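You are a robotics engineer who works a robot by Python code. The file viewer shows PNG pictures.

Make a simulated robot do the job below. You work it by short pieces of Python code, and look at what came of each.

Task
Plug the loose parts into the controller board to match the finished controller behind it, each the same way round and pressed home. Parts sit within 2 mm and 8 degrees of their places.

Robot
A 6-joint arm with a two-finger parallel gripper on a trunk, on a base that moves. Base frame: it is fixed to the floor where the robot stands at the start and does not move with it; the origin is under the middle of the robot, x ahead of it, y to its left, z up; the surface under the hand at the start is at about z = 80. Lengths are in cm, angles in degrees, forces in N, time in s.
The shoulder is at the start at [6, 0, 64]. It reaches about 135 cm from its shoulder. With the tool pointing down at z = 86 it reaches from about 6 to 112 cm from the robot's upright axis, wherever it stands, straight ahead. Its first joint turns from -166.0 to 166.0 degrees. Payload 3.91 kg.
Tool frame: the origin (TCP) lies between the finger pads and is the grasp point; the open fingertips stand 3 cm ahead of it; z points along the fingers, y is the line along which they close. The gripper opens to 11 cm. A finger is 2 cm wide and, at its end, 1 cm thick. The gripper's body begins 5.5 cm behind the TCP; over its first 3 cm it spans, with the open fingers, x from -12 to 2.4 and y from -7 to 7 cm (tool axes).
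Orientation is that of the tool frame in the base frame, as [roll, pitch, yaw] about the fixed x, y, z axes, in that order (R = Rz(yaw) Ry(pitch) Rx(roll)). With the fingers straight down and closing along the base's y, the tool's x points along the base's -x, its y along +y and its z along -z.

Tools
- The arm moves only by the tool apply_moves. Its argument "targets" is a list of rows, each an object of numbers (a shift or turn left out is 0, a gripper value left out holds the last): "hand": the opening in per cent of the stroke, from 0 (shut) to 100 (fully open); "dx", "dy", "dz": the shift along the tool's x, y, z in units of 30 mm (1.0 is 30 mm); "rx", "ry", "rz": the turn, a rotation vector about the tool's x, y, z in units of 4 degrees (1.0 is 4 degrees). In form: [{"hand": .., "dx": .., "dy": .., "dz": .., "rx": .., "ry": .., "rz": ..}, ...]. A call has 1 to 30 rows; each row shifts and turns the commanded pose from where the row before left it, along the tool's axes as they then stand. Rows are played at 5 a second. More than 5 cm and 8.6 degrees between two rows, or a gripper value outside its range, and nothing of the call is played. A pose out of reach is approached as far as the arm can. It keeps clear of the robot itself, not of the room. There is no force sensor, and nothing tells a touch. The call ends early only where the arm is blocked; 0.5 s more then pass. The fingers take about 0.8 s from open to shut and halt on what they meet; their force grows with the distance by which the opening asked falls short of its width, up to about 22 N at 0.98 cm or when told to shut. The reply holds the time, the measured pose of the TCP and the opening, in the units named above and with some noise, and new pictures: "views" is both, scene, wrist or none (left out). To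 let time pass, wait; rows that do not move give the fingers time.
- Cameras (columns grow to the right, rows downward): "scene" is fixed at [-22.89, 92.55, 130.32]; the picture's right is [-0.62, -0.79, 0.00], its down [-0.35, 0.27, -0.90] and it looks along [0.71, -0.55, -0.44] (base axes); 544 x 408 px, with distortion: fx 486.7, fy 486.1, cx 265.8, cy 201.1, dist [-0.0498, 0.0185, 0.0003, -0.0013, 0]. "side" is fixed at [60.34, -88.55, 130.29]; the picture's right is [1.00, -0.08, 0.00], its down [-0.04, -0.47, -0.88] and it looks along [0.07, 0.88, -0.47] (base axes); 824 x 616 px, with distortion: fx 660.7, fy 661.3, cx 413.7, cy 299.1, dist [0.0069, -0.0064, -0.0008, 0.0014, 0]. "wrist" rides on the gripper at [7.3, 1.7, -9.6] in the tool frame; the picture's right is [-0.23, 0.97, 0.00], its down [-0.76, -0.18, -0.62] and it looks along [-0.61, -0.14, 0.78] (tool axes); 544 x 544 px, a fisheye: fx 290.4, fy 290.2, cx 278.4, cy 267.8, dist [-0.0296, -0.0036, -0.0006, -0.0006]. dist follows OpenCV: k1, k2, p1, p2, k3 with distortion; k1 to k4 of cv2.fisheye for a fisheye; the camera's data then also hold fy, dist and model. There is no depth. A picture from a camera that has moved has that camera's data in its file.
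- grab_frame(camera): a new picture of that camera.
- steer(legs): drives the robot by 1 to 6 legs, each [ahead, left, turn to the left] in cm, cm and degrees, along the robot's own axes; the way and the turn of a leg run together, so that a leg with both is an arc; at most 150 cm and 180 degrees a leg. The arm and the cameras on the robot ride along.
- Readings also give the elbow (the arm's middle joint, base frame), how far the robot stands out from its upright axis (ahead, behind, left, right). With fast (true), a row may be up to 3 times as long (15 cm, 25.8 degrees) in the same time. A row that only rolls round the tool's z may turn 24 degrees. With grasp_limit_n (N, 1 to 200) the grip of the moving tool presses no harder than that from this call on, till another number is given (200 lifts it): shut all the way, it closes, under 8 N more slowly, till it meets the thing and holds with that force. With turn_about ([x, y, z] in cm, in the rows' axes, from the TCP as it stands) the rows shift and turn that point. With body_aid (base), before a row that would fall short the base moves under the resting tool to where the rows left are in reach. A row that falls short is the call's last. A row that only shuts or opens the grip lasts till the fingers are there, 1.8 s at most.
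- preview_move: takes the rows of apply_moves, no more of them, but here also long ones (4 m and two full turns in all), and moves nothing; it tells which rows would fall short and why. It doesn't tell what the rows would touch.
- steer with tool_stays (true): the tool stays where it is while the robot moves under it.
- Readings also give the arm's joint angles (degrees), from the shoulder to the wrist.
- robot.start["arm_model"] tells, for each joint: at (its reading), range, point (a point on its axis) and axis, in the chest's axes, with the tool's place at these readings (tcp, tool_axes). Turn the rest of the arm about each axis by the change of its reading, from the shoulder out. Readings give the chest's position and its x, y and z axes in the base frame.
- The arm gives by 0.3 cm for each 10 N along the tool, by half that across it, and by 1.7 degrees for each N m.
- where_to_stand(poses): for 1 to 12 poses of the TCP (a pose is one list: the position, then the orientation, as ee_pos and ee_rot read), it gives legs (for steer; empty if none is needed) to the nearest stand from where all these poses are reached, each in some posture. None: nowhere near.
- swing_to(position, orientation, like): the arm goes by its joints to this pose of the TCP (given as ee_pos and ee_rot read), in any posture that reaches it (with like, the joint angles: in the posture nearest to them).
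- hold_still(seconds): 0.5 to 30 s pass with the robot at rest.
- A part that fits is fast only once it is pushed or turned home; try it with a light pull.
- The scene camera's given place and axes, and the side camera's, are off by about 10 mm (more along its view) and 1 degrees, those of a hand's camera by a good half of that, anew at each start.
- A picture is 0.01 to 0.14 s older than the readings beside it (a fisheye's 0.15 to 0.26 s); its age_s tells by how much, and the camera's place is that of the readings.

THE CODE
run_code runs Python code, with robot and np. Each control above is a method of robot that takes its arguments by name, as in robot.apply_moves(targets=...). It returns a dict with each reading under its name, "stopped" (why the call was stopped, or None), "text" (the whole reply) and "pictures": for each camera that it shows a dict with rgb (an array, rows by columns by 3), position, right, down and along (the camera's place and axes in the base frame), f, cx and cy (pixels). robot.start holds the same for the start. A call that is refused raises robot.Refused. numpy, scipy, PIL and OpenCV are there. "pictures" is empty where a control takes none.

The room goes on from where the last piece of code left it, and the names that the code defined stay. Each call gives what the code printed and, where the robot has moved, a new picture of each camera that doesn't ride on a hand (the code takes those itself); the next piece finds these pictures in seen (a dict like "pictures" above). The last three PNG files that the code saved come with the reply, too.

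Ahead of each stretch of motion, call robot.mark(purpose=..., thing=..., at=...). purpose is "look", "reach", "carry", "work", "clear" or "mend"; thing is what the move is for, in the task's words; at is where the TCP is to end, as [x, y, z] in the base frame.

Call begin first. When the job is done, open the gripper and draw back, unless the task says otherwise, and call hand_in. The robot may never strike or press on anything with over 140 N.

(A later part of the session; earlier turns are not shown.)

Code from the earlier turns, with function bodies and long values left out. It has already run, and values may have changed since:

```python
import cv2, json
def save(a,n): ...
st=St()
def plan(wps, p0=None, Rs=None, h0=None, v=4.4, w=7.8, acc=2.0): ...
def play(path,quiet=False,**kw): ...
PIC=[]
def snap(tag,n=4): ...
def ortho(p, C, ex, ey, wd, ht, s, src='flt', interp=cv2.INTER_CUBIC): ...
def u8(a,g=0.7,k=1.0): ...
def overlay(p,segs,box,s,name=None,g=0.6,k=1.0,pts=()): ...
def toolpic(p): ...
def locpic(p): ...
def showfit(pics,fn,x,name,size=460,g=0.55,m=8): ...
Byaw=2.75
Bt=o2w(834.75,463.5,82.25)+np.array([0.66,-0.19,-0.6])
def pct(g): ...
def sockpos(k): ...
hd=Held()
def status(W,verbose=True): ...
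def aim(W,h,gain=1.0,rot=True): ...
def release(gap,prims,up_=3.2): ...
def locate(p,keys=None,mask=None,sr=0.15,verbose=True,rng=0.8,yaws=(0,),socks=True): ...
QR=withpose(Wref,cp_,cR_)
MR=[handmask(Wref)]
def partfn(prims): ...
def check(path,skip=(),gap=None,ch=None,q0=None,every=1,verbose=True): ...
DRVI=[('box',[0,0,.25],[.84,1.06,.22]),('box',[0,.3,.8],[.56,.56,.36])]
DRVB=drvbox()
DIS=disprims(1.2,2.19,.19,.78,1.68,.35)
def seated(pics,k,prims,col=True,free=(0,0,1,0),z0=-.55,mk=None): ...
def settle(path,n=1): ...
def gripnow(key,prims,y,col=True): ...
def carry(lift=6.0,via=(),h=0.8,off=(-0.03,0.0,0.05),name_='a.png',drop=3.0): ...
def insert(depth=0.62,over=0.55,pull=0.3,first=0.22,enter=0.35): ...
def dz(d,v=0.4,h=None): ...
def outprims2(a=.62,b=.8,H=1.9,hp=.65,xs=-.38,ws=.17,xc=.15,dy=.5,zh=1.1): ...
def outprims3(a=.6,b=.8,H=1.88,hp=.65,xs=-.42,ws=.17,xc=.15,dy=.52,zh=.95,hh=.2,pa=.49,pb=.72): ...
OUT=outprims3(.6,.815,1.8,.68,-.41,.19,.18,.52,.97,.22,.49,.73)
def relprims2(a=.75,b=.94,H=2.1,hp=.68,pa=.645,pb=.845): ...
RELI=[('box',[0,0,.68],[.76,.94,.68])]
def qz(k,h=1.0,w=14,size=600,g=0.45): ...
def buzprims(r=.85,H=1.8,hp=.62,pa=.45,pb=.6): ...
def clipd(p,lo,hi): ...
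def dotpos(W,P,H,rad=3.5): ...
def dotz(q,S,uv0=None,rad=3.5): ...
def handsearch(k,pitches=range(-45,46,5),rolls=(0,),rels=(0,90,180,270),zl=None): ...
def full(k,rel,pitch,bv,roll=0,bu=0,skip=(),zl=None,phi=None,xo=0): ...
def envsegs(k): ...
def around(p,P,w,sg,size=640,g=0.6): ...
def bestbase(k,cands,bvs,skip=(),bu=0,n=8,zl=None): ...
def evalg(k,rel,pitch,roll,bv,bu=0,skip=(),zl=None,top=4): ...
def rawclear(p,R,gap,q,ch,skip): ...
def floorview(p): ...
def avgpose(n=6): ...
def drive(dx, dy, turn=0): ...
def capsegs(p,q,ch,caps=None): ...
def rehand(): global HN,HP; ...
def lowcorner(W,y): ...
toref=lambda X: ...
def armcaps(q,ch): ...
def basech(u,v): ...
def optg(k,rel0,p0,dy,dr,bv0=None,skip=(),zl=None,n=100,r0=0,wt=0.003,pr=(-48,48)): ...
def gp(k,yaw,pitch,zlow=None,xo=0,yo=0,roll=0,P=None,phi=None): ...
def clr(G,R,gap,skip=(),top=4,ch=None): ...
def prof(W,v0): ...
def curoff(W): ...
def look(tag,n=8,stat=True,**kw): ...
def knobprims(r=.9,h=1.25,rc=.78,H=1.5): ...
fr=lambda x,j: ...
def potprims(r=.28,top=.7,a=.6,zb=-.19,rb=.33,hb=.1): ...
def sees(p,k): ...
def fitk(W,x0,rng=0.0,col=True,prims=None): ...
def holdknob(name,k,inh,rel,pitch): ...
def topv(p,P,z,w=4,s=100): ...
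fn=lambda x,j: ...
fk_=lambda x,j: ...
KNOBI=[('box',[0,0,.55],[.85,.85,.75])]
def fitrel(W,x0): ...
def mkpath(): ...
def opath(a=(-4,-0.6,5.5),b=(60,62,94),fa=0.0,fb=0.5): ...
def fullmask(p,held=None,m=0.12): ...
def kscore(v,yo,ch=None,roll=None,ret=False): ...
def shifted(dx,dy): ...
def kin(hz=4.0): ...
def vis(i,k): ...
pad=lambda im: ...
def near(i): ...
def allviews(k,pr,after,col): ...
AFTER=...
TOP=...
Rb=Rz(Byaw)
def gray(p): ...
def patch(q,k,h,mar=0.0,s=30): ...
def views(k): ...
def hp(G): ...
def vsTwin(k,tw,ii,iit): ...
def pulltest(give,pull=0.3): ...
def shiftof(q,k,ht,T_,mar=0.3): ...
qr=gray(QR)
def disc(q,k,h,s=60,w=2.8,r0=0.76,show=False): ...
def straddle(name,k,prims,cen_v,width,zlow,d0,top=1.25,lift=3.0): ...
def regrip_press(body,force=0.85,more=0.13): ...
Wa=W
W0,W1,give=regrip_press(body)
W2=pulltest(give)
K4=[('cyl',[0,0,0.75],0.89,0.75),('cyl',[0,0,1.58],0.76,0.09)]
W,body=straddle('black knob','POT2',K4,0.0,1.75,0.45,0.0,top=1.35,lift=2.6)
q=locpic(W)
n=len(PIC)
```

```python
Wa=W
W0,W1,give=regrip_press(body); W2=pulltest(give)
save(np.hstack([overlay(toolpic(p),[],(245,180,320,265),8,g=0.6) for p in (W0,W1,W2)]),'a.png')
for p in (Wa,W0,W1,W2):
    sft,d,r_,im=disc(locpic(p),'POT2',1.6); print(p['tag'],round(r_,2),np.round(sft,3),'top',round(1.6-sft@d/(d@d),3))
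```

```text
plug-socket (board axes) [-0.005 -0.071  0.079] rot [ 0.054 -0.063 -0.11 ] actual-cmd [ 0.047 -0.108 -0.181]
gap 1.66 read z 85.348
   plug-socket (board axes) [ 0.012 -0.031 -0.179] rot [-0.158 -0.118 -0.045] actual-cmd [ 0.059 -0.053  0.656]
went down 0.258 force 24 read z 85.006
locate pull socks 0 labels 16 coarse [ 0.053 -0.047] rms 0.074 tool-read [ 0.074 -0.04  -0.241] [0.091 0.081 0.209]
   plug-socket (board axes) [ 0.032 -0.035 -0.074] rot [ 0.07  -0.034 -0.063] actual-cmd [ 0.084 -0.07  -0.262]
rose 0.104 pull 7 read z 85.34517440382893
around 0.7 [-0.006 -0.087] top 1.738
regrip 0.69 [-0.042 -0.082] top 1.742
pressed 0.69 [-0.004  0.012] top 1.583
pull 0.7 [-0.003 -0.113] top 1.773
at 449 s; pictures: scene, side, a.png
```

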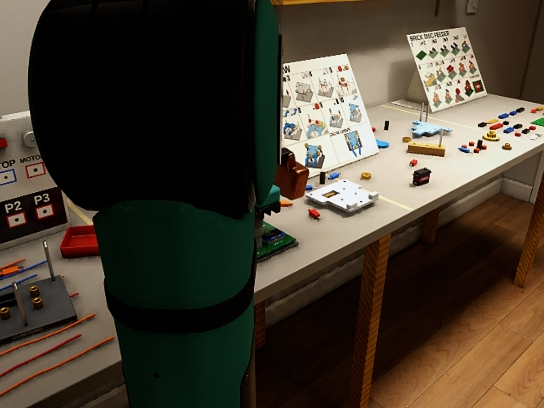

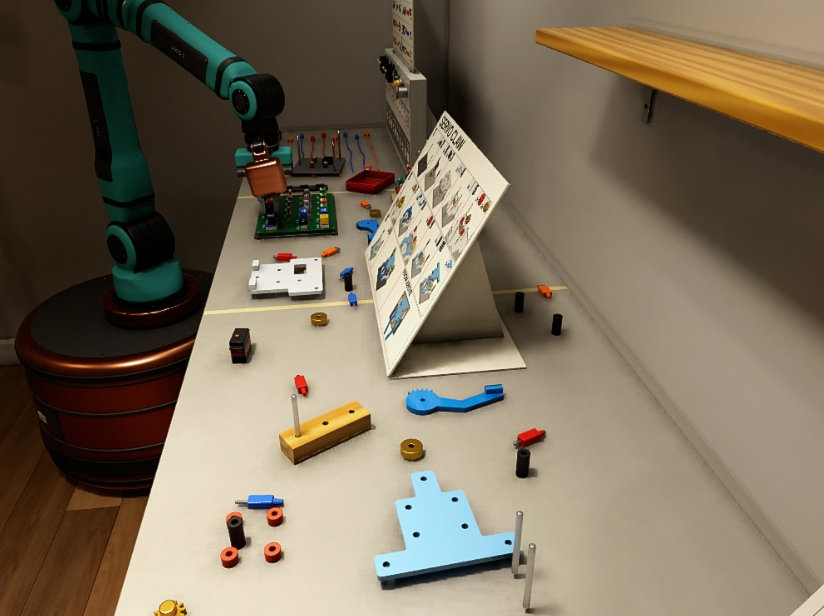

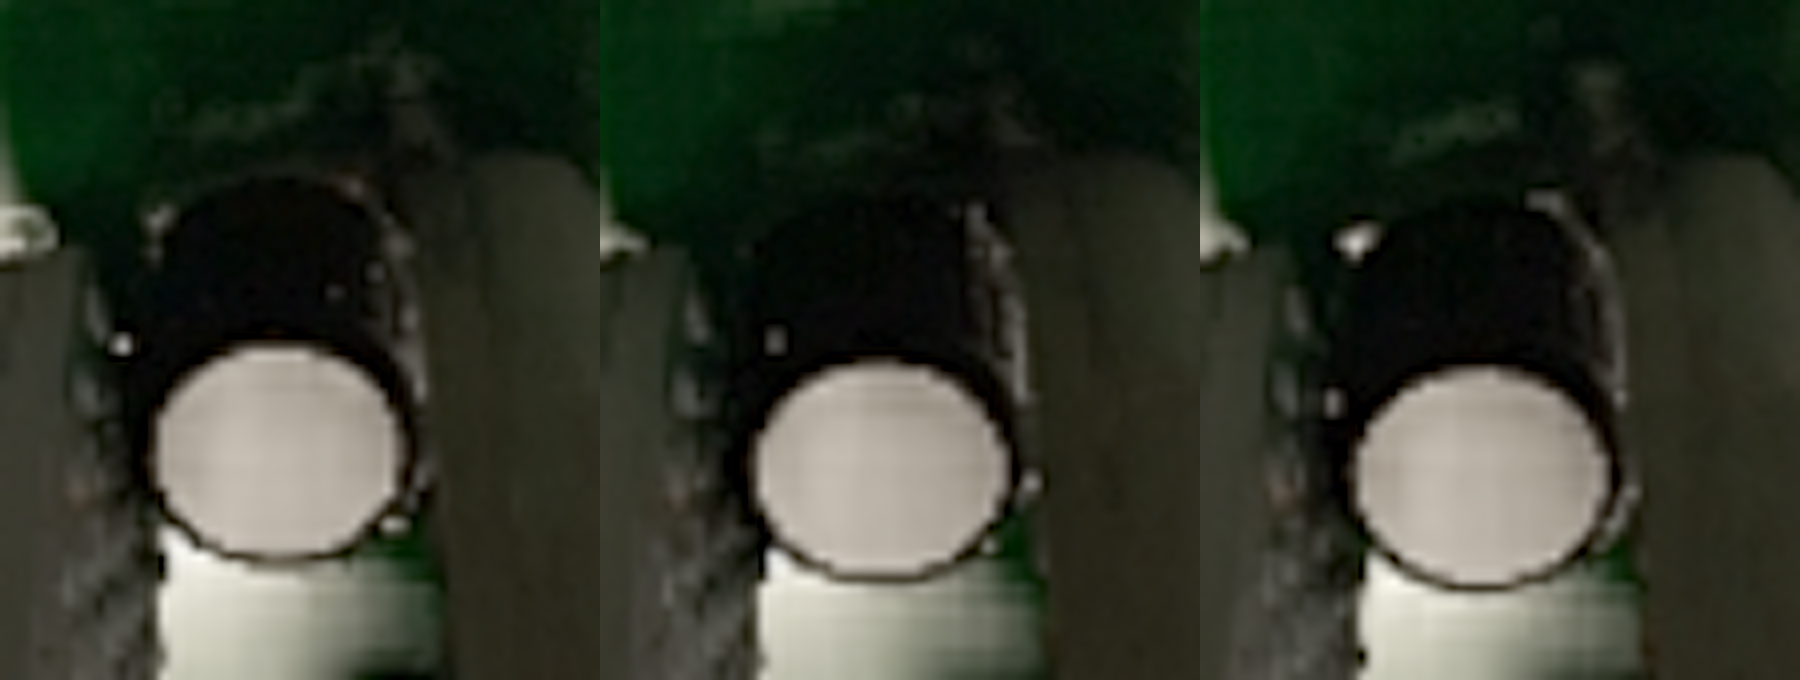

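```python
e,er,tp,tR=status(W2,False)
hd.plug=hd.plug-tR.T@(Rb@[0.02,-0.033,0])+[0,0,0.52]
hd.prims=[(p[0],list(np.array(p[1])+[0,0,.69]),*p[2:]) for p in K4]; hd.body=(hd.Rin,hd.plug,[(p[0],p[1],p[2]+.1,p[3]+.1) for p in hd.prims])
e,er,tp,tR=status(W2); robot.mark(purpose='mend',thing='black knob',at=(tp+[0,0,0.25-e[2]]).tolist())
dz(0.25-e[2]-0.12,v=0.5); Wc=look('clear',verbose=False)
sft,d,r_,im=disc(locpic(Wc),'POT2',2.6); e,er,tp,tR=status(Wc,False); print('disc',sft,d,r_)
save(overlay(toolpic(Wc),[],(245,170,325,265),8,g=0.6),'a.png')
```

```text
plug-socket (board axes) [ 0.012 -0.001 -0.594] rot [ 0.07  -0.034 -0.063] actual-cmd [ 0.084 -0.07  -0.262]
   plug-socket (board axes) [0.016 0.018 0.218] rot [ 0.055 -0.011 -0.098] actual-cmd [ 0.088 -0.05  -0.174]
disc [0.028 0.026] [0.145 0.638] 0.6904888242016833
at 450 s; pictures: scene, side, a.png
```

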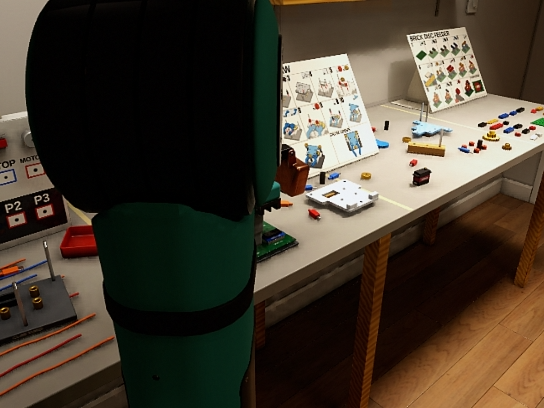

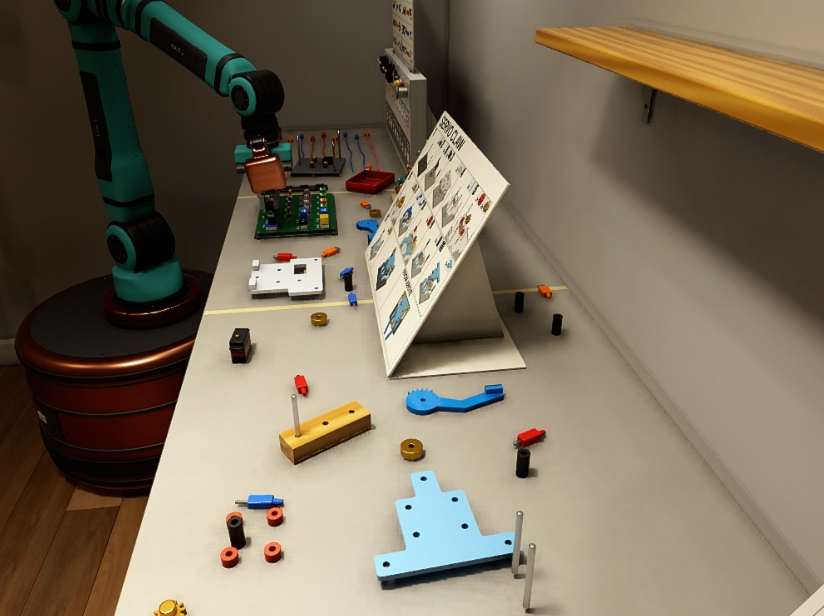

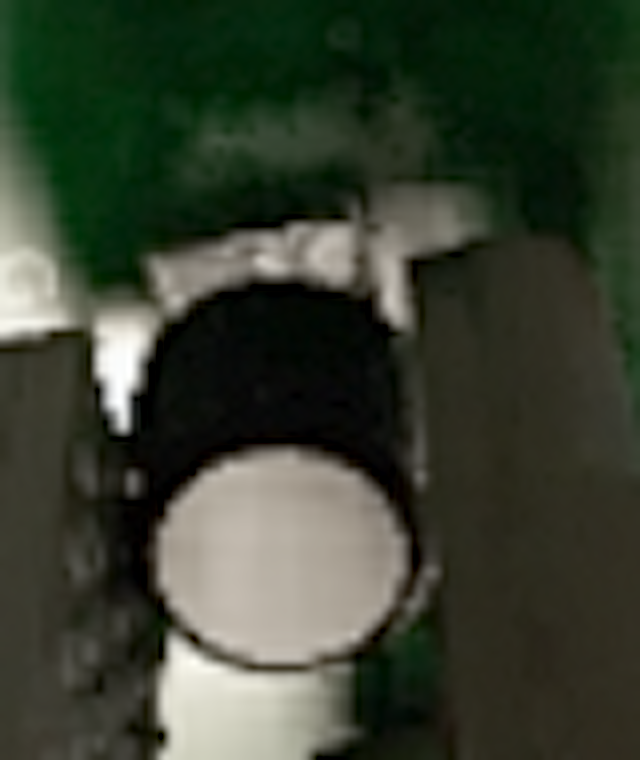

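```python
e,er,tp,tR=status(Wc,False); hd.free=-0.16
robot.mark(purpose='work',thing='black knob',at=(tp-[0,0,e[2]+0.775]).tolist())
p_,R_=aim(Wc,-0.45,rot=False,gain=0.8); play(settle(plan([dict(p=p_,R=R_,v=0.35)],acc=1)),quiet=True); W=look('in',verbose=False); e,er,tp,tR=status(W,False)
assert e[2]<-0.25
give=(tp-st.cp)[2]-hd.free; dz(-(0.775+e[2])-0.65+give); W1=look('pressed',verbose=False); e1,_,tp,_=status(W1,False); give=(tp-st.cp)[2]-hd.free; print('force',round(give/0.03))
W2=pulltest(give,0.19)
for p in (W1,W2):
    sft,d,r_,im=disc(locpic(p),'POT2',1.6); print(p['tag'],round(r_,2),np.round(sft,3),'top',round(1.6-sft@d/(d@d),3))
save(np.hstack([overlay(toolpic(p),[],(245,180,320,265),8,g=0.6) for p in (W,W1,W2)]),'a.png')
```

```text
plug-socket (board axes) [ 0.014 -0.024 -0.27 ] rot [ 0.065  0.006 -0.091] actual-cmd [ 0.102 -0.077  0.006]
   plug-socket (board axes) [-0.01   0.001 -0.773] rot [ 0.019 -0.068 -0.052] actual-cmd [ 0.071 -0.05   0.492]
force 22
locate pull socks 0 labels 16 coarse [-0.053  0.047] rms 0.083 tool-read [ 0.073 -0.05  -0.042] [-0.112  0.004  0.217]
   plug-socket (board axes) [-0.011 -0.001 -0.8  ] rot [ 0.165  0.152 -0.006] actual-cmd [ 0.085 -0.063 -0.376]
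rose -0.026 pull 7 read z 84.94044620938725
pressed 0.69 [-0.002  0.007] top 1.591
pull 0.69 [0.001 0.003] top 1.596
at 453 s; pictures: scene, side, a.png
```

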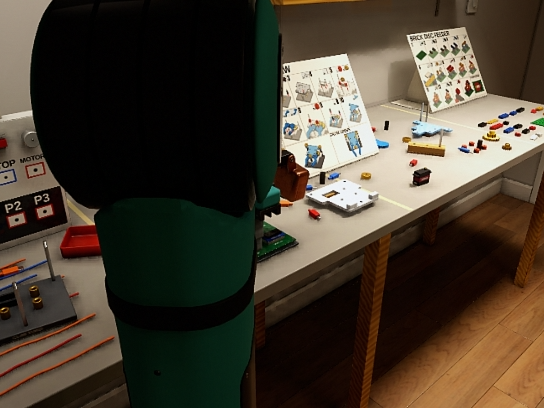

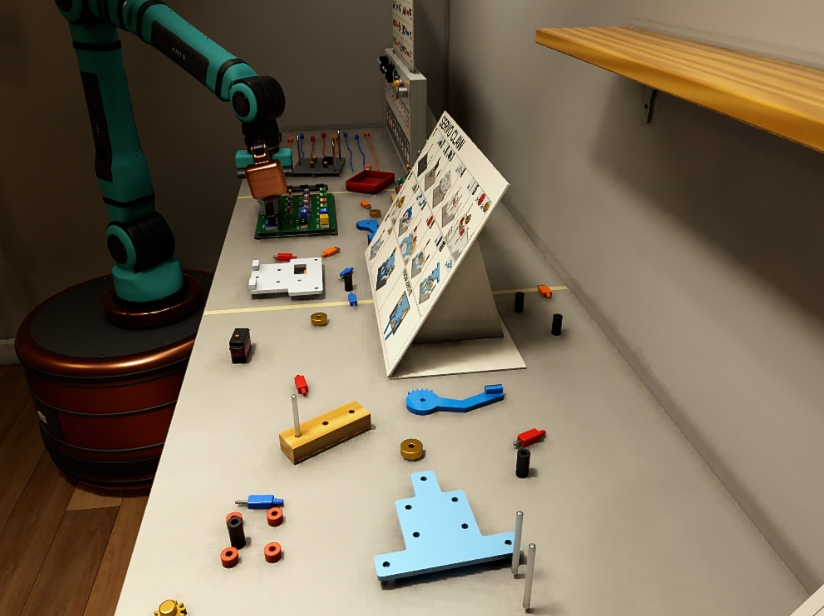

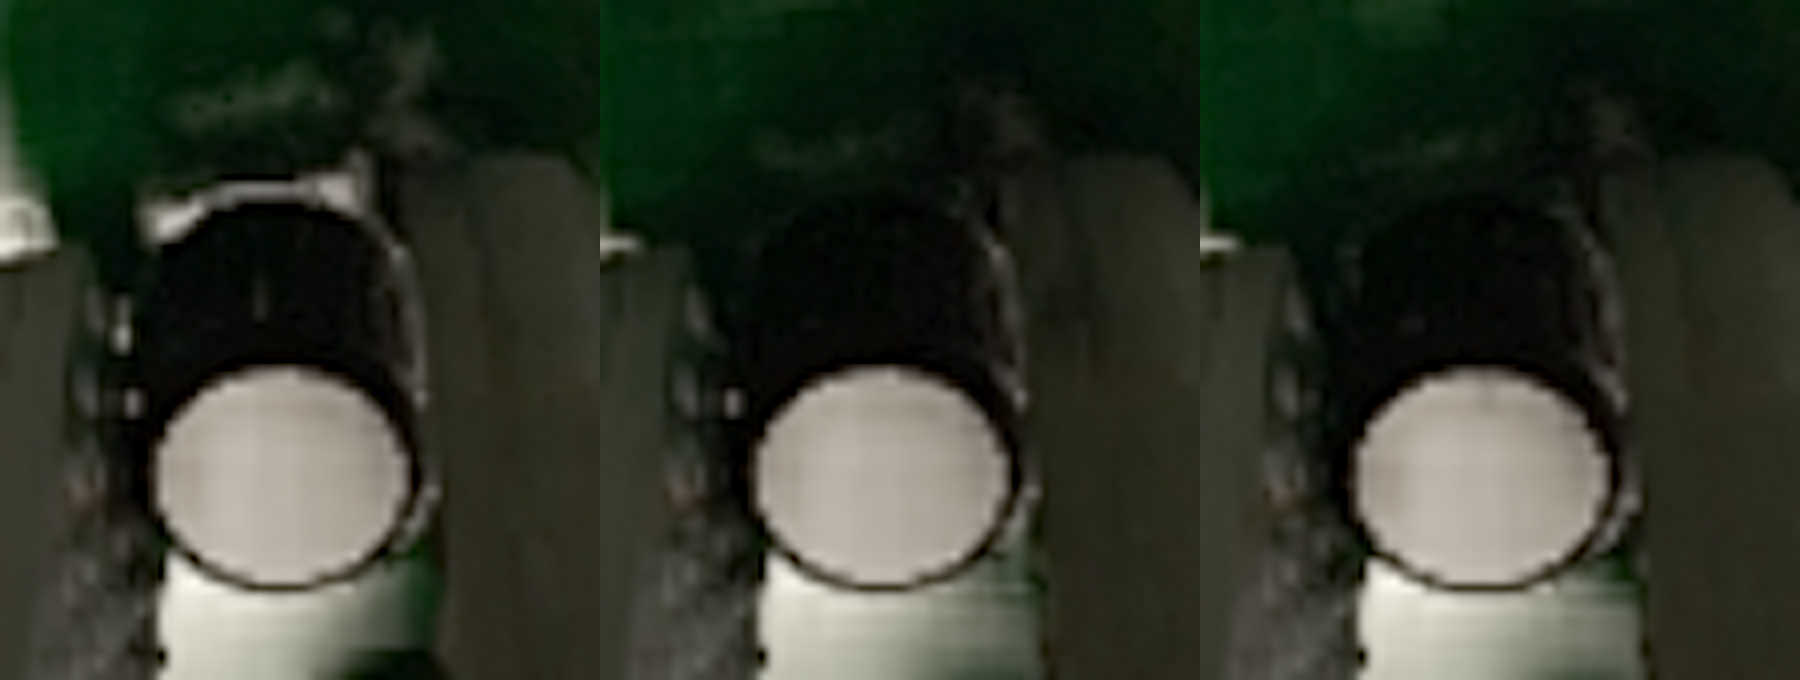

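```python
release(2.75,KNOBI,up_=12); W4=look('released',verbose=False)
sft,d,r_,im=disc(locpic(W4),'POT2',1.6); print(round(r_,2),np.round(sft,3),'top',round(1.6-sft@d/(d@d),3))
save(np.hstack([overlay(toolpic(p),[],(245,180,320,265),8,g=0.6) for p in (Wa,W4)]),'a.png')
```

```text
plug-socket (board axes) [ 0.089 -0.097 -0.614] rot [-0.074 -0.084  0.002] actual-cmd [ 0.174 -0.137 -0.191]
0.69 [-0.005  0.011] top 1.585
at 453 s; pictures: scene, side, a.png
```

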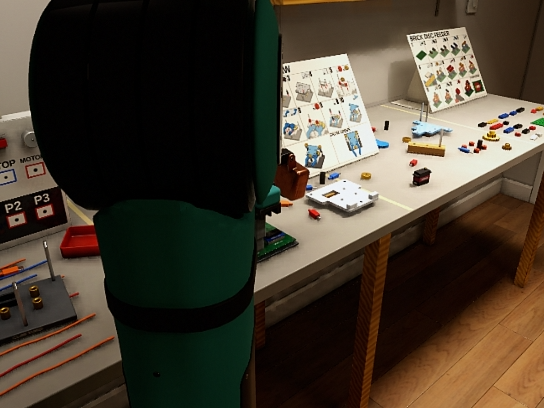

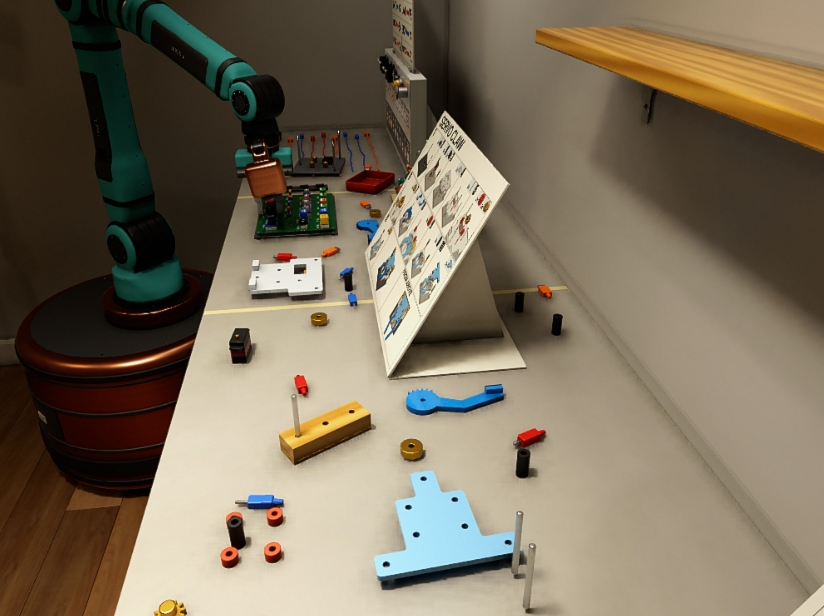

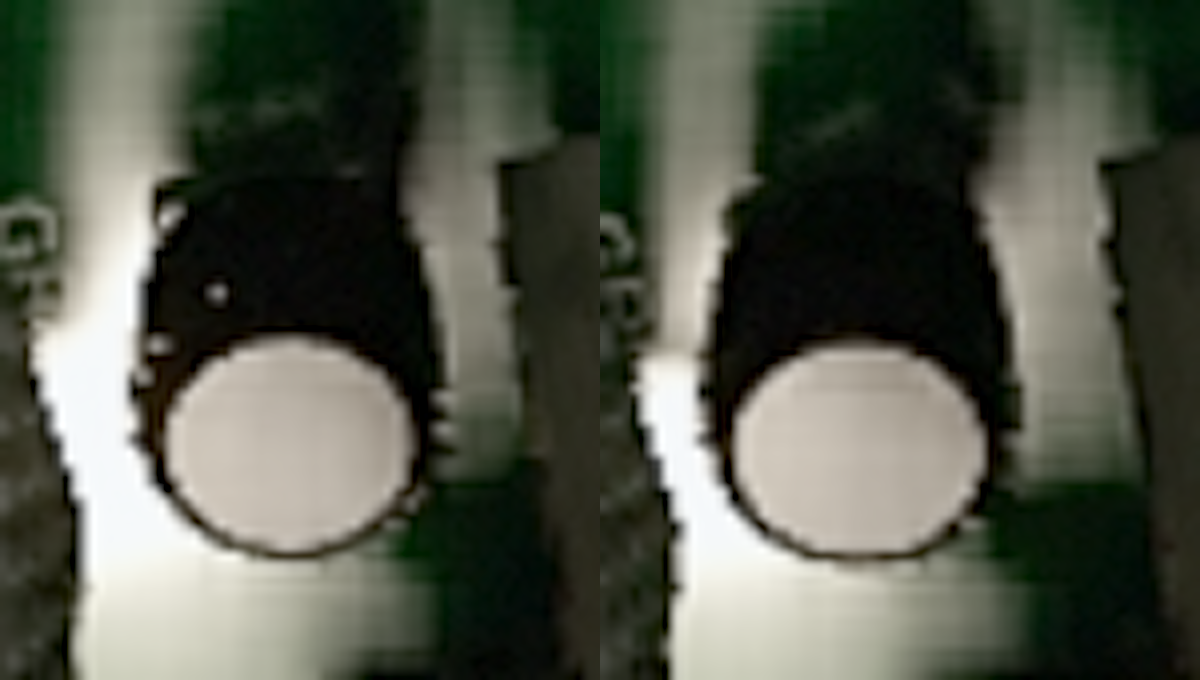

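```python
locs=[(i,p['tag'],np.round(p['tp'],1)) for i,p in enumerate(PIC) if 'loc' in p and p['tag'] in('hover','pull','final','released','around','clear')]
AFTER.update(OUT4=217,REL3=223,DRV4=228)
def height(k,ii=None):
    ii=ii or views(k); qs=[gray(locpic(PIC[i])) for i in ii]; h0=TOP[k[:3]][2]; hs=np.arange(h0-.3,h0+.4,.01); sc=[]
    D=np.array([(q['position']-sockpos(k))[:2]/(q['position']-sockpos(k))[2] for q in qs]); Wt=np.linalg.norm(D[:,None]-D[None],axis=2)>0.15
    if not Wt.any(): return None
    for h in hs:
        A=np.array([hp(patch(q,k,h)).ravel() for q in qs]); C=A@A.T/A.shape[1]; sc.append(C[Wt].mean())
    j=int(np.argmax(sc)); return round(float(hs[j]),2),round(float(sc[j]),2),len(ii)
for k in ('OUT1','OUT2','OUT3','OUT4','REL1','REL2','REL3','FUS1','FUS2','FUS3','FUS4','BUZ1'):
    ii=[i for i in views(k) if i>=185]; print(k,height(k,ii))
sv=dict(TOP)
for k,parts in (('CPU1',[((0,1.7),(1.5,1.5),0.5),((0,-1.3),(1.3,1.3),0.5)]),('DIS1',[((0,1.75),(2.2,0.9),0.5),((0,-1.75),(2.2,0.9),0.5)])):
    for t in parts:
        TOP[k[:3]]=t; h=height(k); T_=np.mean([hp(patch(gray(locpic(PIC[j])),k,h[0])) for j in views(k)],0).astype(np.float32)
        print(k,t[0],h,'ref vs mine',shiftof(qr,k,h[0],T_))
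TOP.update(sv)
print([(k,round(float(seated([locpic(PIC[i]) for i in (229,230,len(PIC)-1)],k,OUT,col=False,free=(0,0,1,0),z0=-.45)[0][2]),2)) for k in ('OUT2','OUT3','OUT4')])
```

```text
OUT1 (1.36, 0.51, 5)
OUT2 (1.37, 0.69, 12)
OUT3 (1.35, 0.85, 19)
OUT4 (1.35, 0.93, 10)
REL1 (1.66, 0.94, 7)
REL2 (1.65, 0.95, 4)
REL3 None
FUS1 (1.29, 0.97, 3)
FUS2 (1.31, 0.95, 20)
FUS3 (1.31, 0.94, 23)
FUS4 (1.3, 0.91, 17)
BUZ1 None
CPU1 (0, 1.7) (0.61, 0.85, 11) ref vs mine (array([0.048, 0.002]), array([ 0.15, -0.45]), -0.028, 0.89)
CPU1 (0, -1.3) (0.51, 0.94, 23) ref vs mine (array([0.03 , 0.007]), array([ 0.14, -0.45]), -0.006, 0.97)
DIS1 (0, 1.75) (0.59, 0.49, 16) ref vs mine (array([-0.125, -0.019]), array([0.12, 0.33]), 0.173, 0.73)
DIS1 (0, -1.75) (0.75, 0.31, 9) ref vs mine (array([0.031, 0.055]), array([0.12, 0.33]), -0.176, 0.68)
[('OUT2', -0.49), ('OUT3', -0.49), ('OUT4', -0.5)]
at 453 s; pictures: none, as the robot has not moved
```

```python
print(DIS)
ii=[i for i,t,_ in locs if i>69 and vis(i,'DIS1')]; o=[]
for i in ii:
    q=locpic(PIC[i]); d=Rb.T@(q['position']-sockpos('DIS1')); o.append((i,np.round(d[:2]/d[2],1).tolist(),round(float(seated([q],'DIS1',DIS,free=(0,0,1,0),z0=-.55)[0][2]),2)))
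print(o)
print('all',seated([locpic(PIC[i]) for i in ii],'DIS1',DIS,free=(1,1,1,1),z0=-.55)[:2])
print('ref',seated([QR],'DIS1',DIS,free=(0,0,1,0),z0=-.55,mk=MR)[:2])
ims=[showfit([p],partfn(DIS),np.r_[sockpos('DIS1')+[0,0,-.6],Byaw],None,size=450,m=6,g=0.6) for p in (locpic(PIC[211]),locpic(PIC[219]),locpic(PIC[218]),QR)]
save(np.hstack(ims),'a.png')
```

```text
[('box', [0, 0, 0.86], [1.2, 2.19, 0.14], {0: 200, 1: 200, 2: 200, 3: 200, 4: 200, 5: 200}), ('box', [0, 0, 0.41], [0.9, 1.92, 0.31], {0: 0, 1: 0, 2: 0, 3: 0, 4: 0, 5: 0}), ('box', [0.19, 0, 1.175], [0.78, 1.68, 0.175], {0: 201, 1: 201, 2: 201, 3: 201, 4: 201, 5: 201})]
[(121, [-0.0, 0.0], -0.45), (126, [-0.0, 0.0], -0.48), (131, [0.6, 1.0], -0.63), (175, [-0.1, 0.6], -0.71), (179, [-0.1, 0.6], -0.72), (185, [0.2, 0.2], -0.6), (191, [0.2, 0.3], -0.56), (211, [-0.0, 0.4], -0.64), (212, [0.9, 0.9], -0.62), (213, [1.0, 1.0], -0.6), (216, [1.0, 1.0], -0.61), (218, [1.0, 1.0], -0.6), (219, [0.6, 0.6], -0.64), (220, [0.6, 0.7], -0.64), (223, [0.7, 0.7], -0.63), (229, [0.1, 0.9], -0.63), (230, [0.1, 1.0], -0.64), (238, [0.1, 1.0], -0.61)]
all (array([-0.012,  0.032, -0.607, -0.67 ]), np.float64(21.487125014725613))
ref (array([ 0.   ,  0.   , -0.698,  0.   ]), np.float64(31.502567219557427))
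at 453 s; pictures: a.png
```

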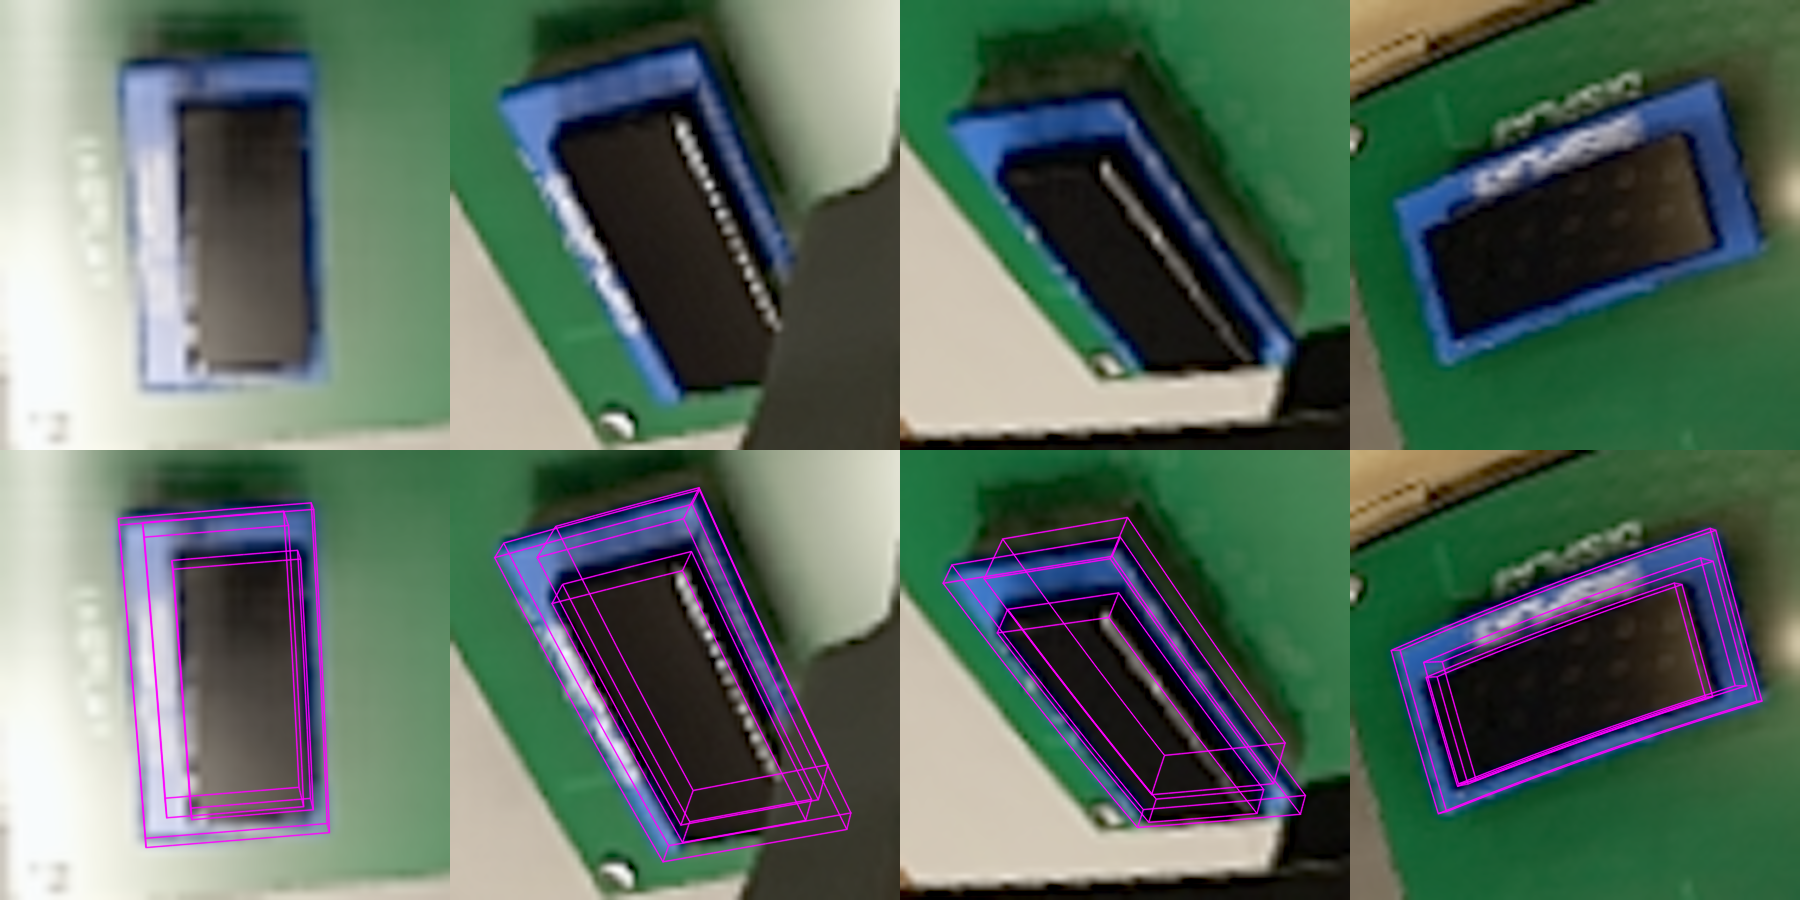

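```python
for k,ips in (('DIS1',(64,65,66,68,69)),('CPU1',(76,77,82,83,87,88)),('BUZ1',(125,126))):
    vv=views(k) if k!='DIS1' else [121,126,185,191,211]
    h=height(k,vv); T_=np.mean([hp(patch(gray(locpic(PIC[j])),k,h[0])) for j in vv],0).astype(np.float32); print(k,h)
    for i in ips: print('  ',i,PIC[i]['tag'],shiftof(gray(locpic(PIC[i])),k,h[0],T_))
```

```text
DIS1 (0.43, 0.8, 5)
   64 pressed None
   65 pull None
   66 open None
   68 regrip None
   69 pull2 None
CPU1 (0.47, 0.88, 14)
   76 pressed (array([ 0.018, -0.013]), array([0.13, 0.61]), 0.015, 0.65)
   77 pull (array([ 0.002, -0.074]), array([0.13, 0.6 ]), 0.116, 0.63)
   82 pressed (array([-0.   ,  0.021]), array([0.13, 0.61]), -0.032, 0.65)
   83 pull (array([-0.041, -0.061]), array([0.13, 0.61]), 0.109, 0.61)
   87 pressed (array([-0.009,  0.014]), array([0.12, 0.6 ]), -0.02, 0.64)
   88 pull (array([-0.   ,  0.018]), array([0.13, 0.6 ]), -0.029, 0.66)
BUZ1 (1.09, 0.95, 5)
   125 pressed (array([-0.029, -0.014]), array([-0.62,  0.16]), -0.039, 0.83)
   126 pull (array([-0.009, -0.008]), array([-0.62,  0.16]), -0.01, 0.68)
at 453 s; pictures: none, as the robot has not moved
```

```python
for i in (64,65,66,68,69):
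    q=locpic(PIC[i]); d=Rb.T@(q['position']-sockpos('DIS1')); print(i,PIC[i]['tag'],np.round(d[:2]/d[2],2),[round(float(seated([q],'DIS1',DIS,col=c,free=(0,0,1,0),z0=-.55)[0][2]),2) for c in (True,False)])
for i in (175,179,229,230,238):
    q=locpic(PIC[i]); print(i,[round(float(seated([q],'DIS1',DIS,col=c,free=(0,0,1,0),z0=-.55)[0][2]),2) for c in (True,False)])
ims=[showfit([locpic(PIC[i])],partfn(DIS),np.r_[sockpos('DIS1')+[0,0,-.62],Byaw],None,size=450,m=6,g=0.6) for i in (64,66,175,229)]
save(np.hstack(ims),'a.png')
```

```text
64 pressed [0.12 0.58] [-0.61, -0.27]
65 pull [0.12 0.58] [-0.62, -0.29]
66 open [0.12 0.58] [-0.58, -0.28]
68 regrip [0.12 0.58] [-0.62, -0.29]
69 pull2 [0.12 0.58] [-0.62, -0.3]
175 [-0.71, -0.49]
179 [-0.72, -0.54]
229 [-0.63, -0.59]
230 [-0.64, -0.68]
238 [-0.61, -0.71]
at 453 s; pictures: a.png
```

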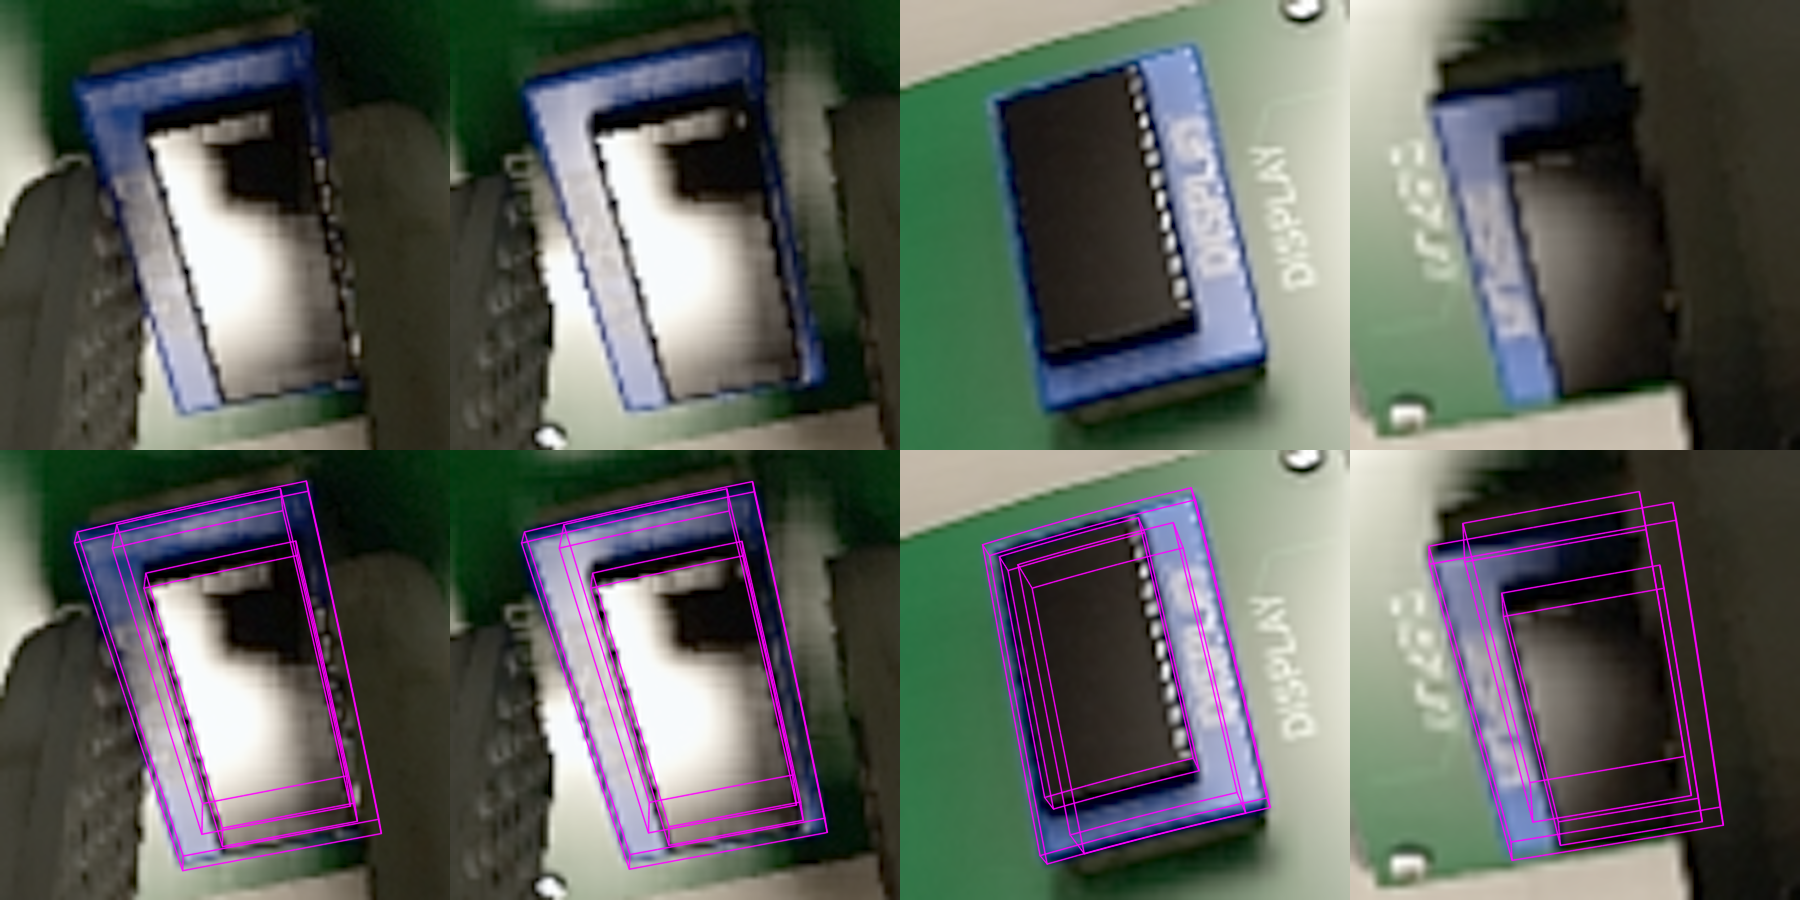

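```python
p0=st.cp.copy(); END=np.array([38.5,46.0,99.0])
pa=plan([dict(p=p0+[0,0,3.0],v=2.0,h=pct(2.75),r=0.3),dict(p=END,h=100,v=3.2)])
c,_=check(pa[2:],('POT2',)); assert c>2
robot.mark(purpose='clear',thing='controller board',at=END.tolist())
play(settle(pa)); WF=snap('final',16); locate(WF,rng=0.6)
q=locpic(WF); save(u8(ortho(q,Bt+[0,0,0.3],-Rb[:,1],-Rb[:,0],25.6,20,45),0.7),'a.png')
sft,d,r_,im=disc(q,'POT2',1.6); print(np.round(sft,3),d,round(1.6-sft@d/(d@d),2))
```

```text
rows 5 clear [(10.3, 0, 'brown', 'board'), (14.2, 0, 'brown', 'table'), (22.6, 3, 'upper', 'table')] q end [ 42.  -9.   0. 108.  -0.  81.  45.] q6 min 71.0 
t 455.1 p [38.54 45.87 98.92] err [ 0.04 -0.13 -0.08] rot err [ 0.02  -0.387  0.015] gap 11.02 q [42.4, -9.0, 0.0, 107.8, 0.3, 80.9, 44.2]
locate final socks 0 labels 19 coarse [ 0.003 -0.05 ] rms 0.057 tool-read [ 0.11   0.022 -0.155] [-0.117  0.102  0.241]
[-0.014  0.026] [-0.036  0.228] 1.48
at 455 s; pictures: scene, side, a.png
```

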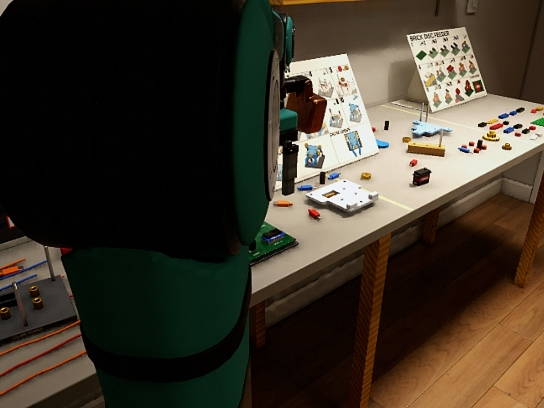

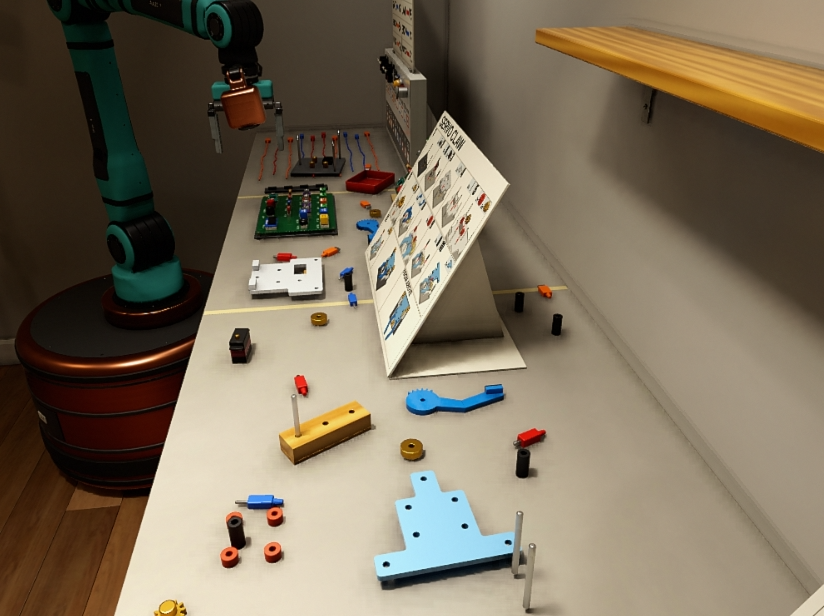

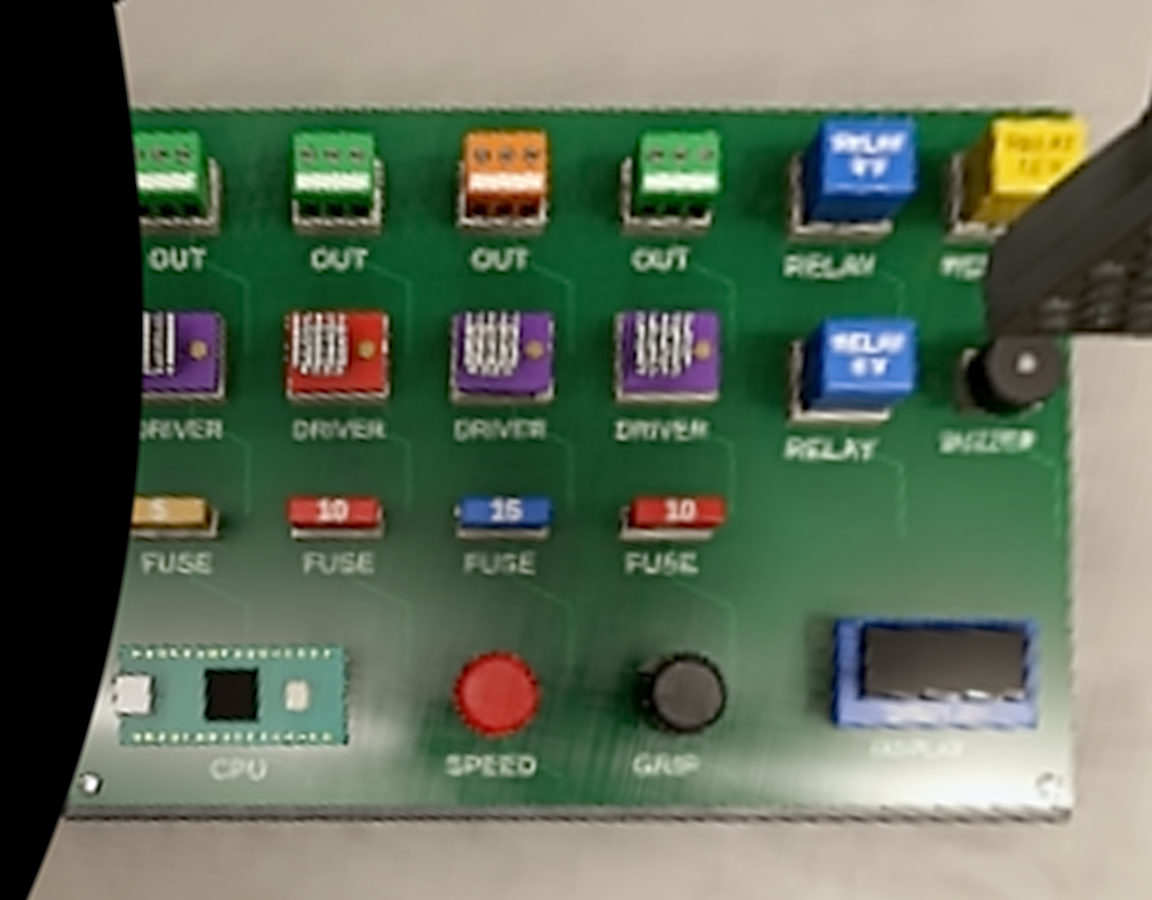

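Request:
hand_in()

```text
Handed in.
```

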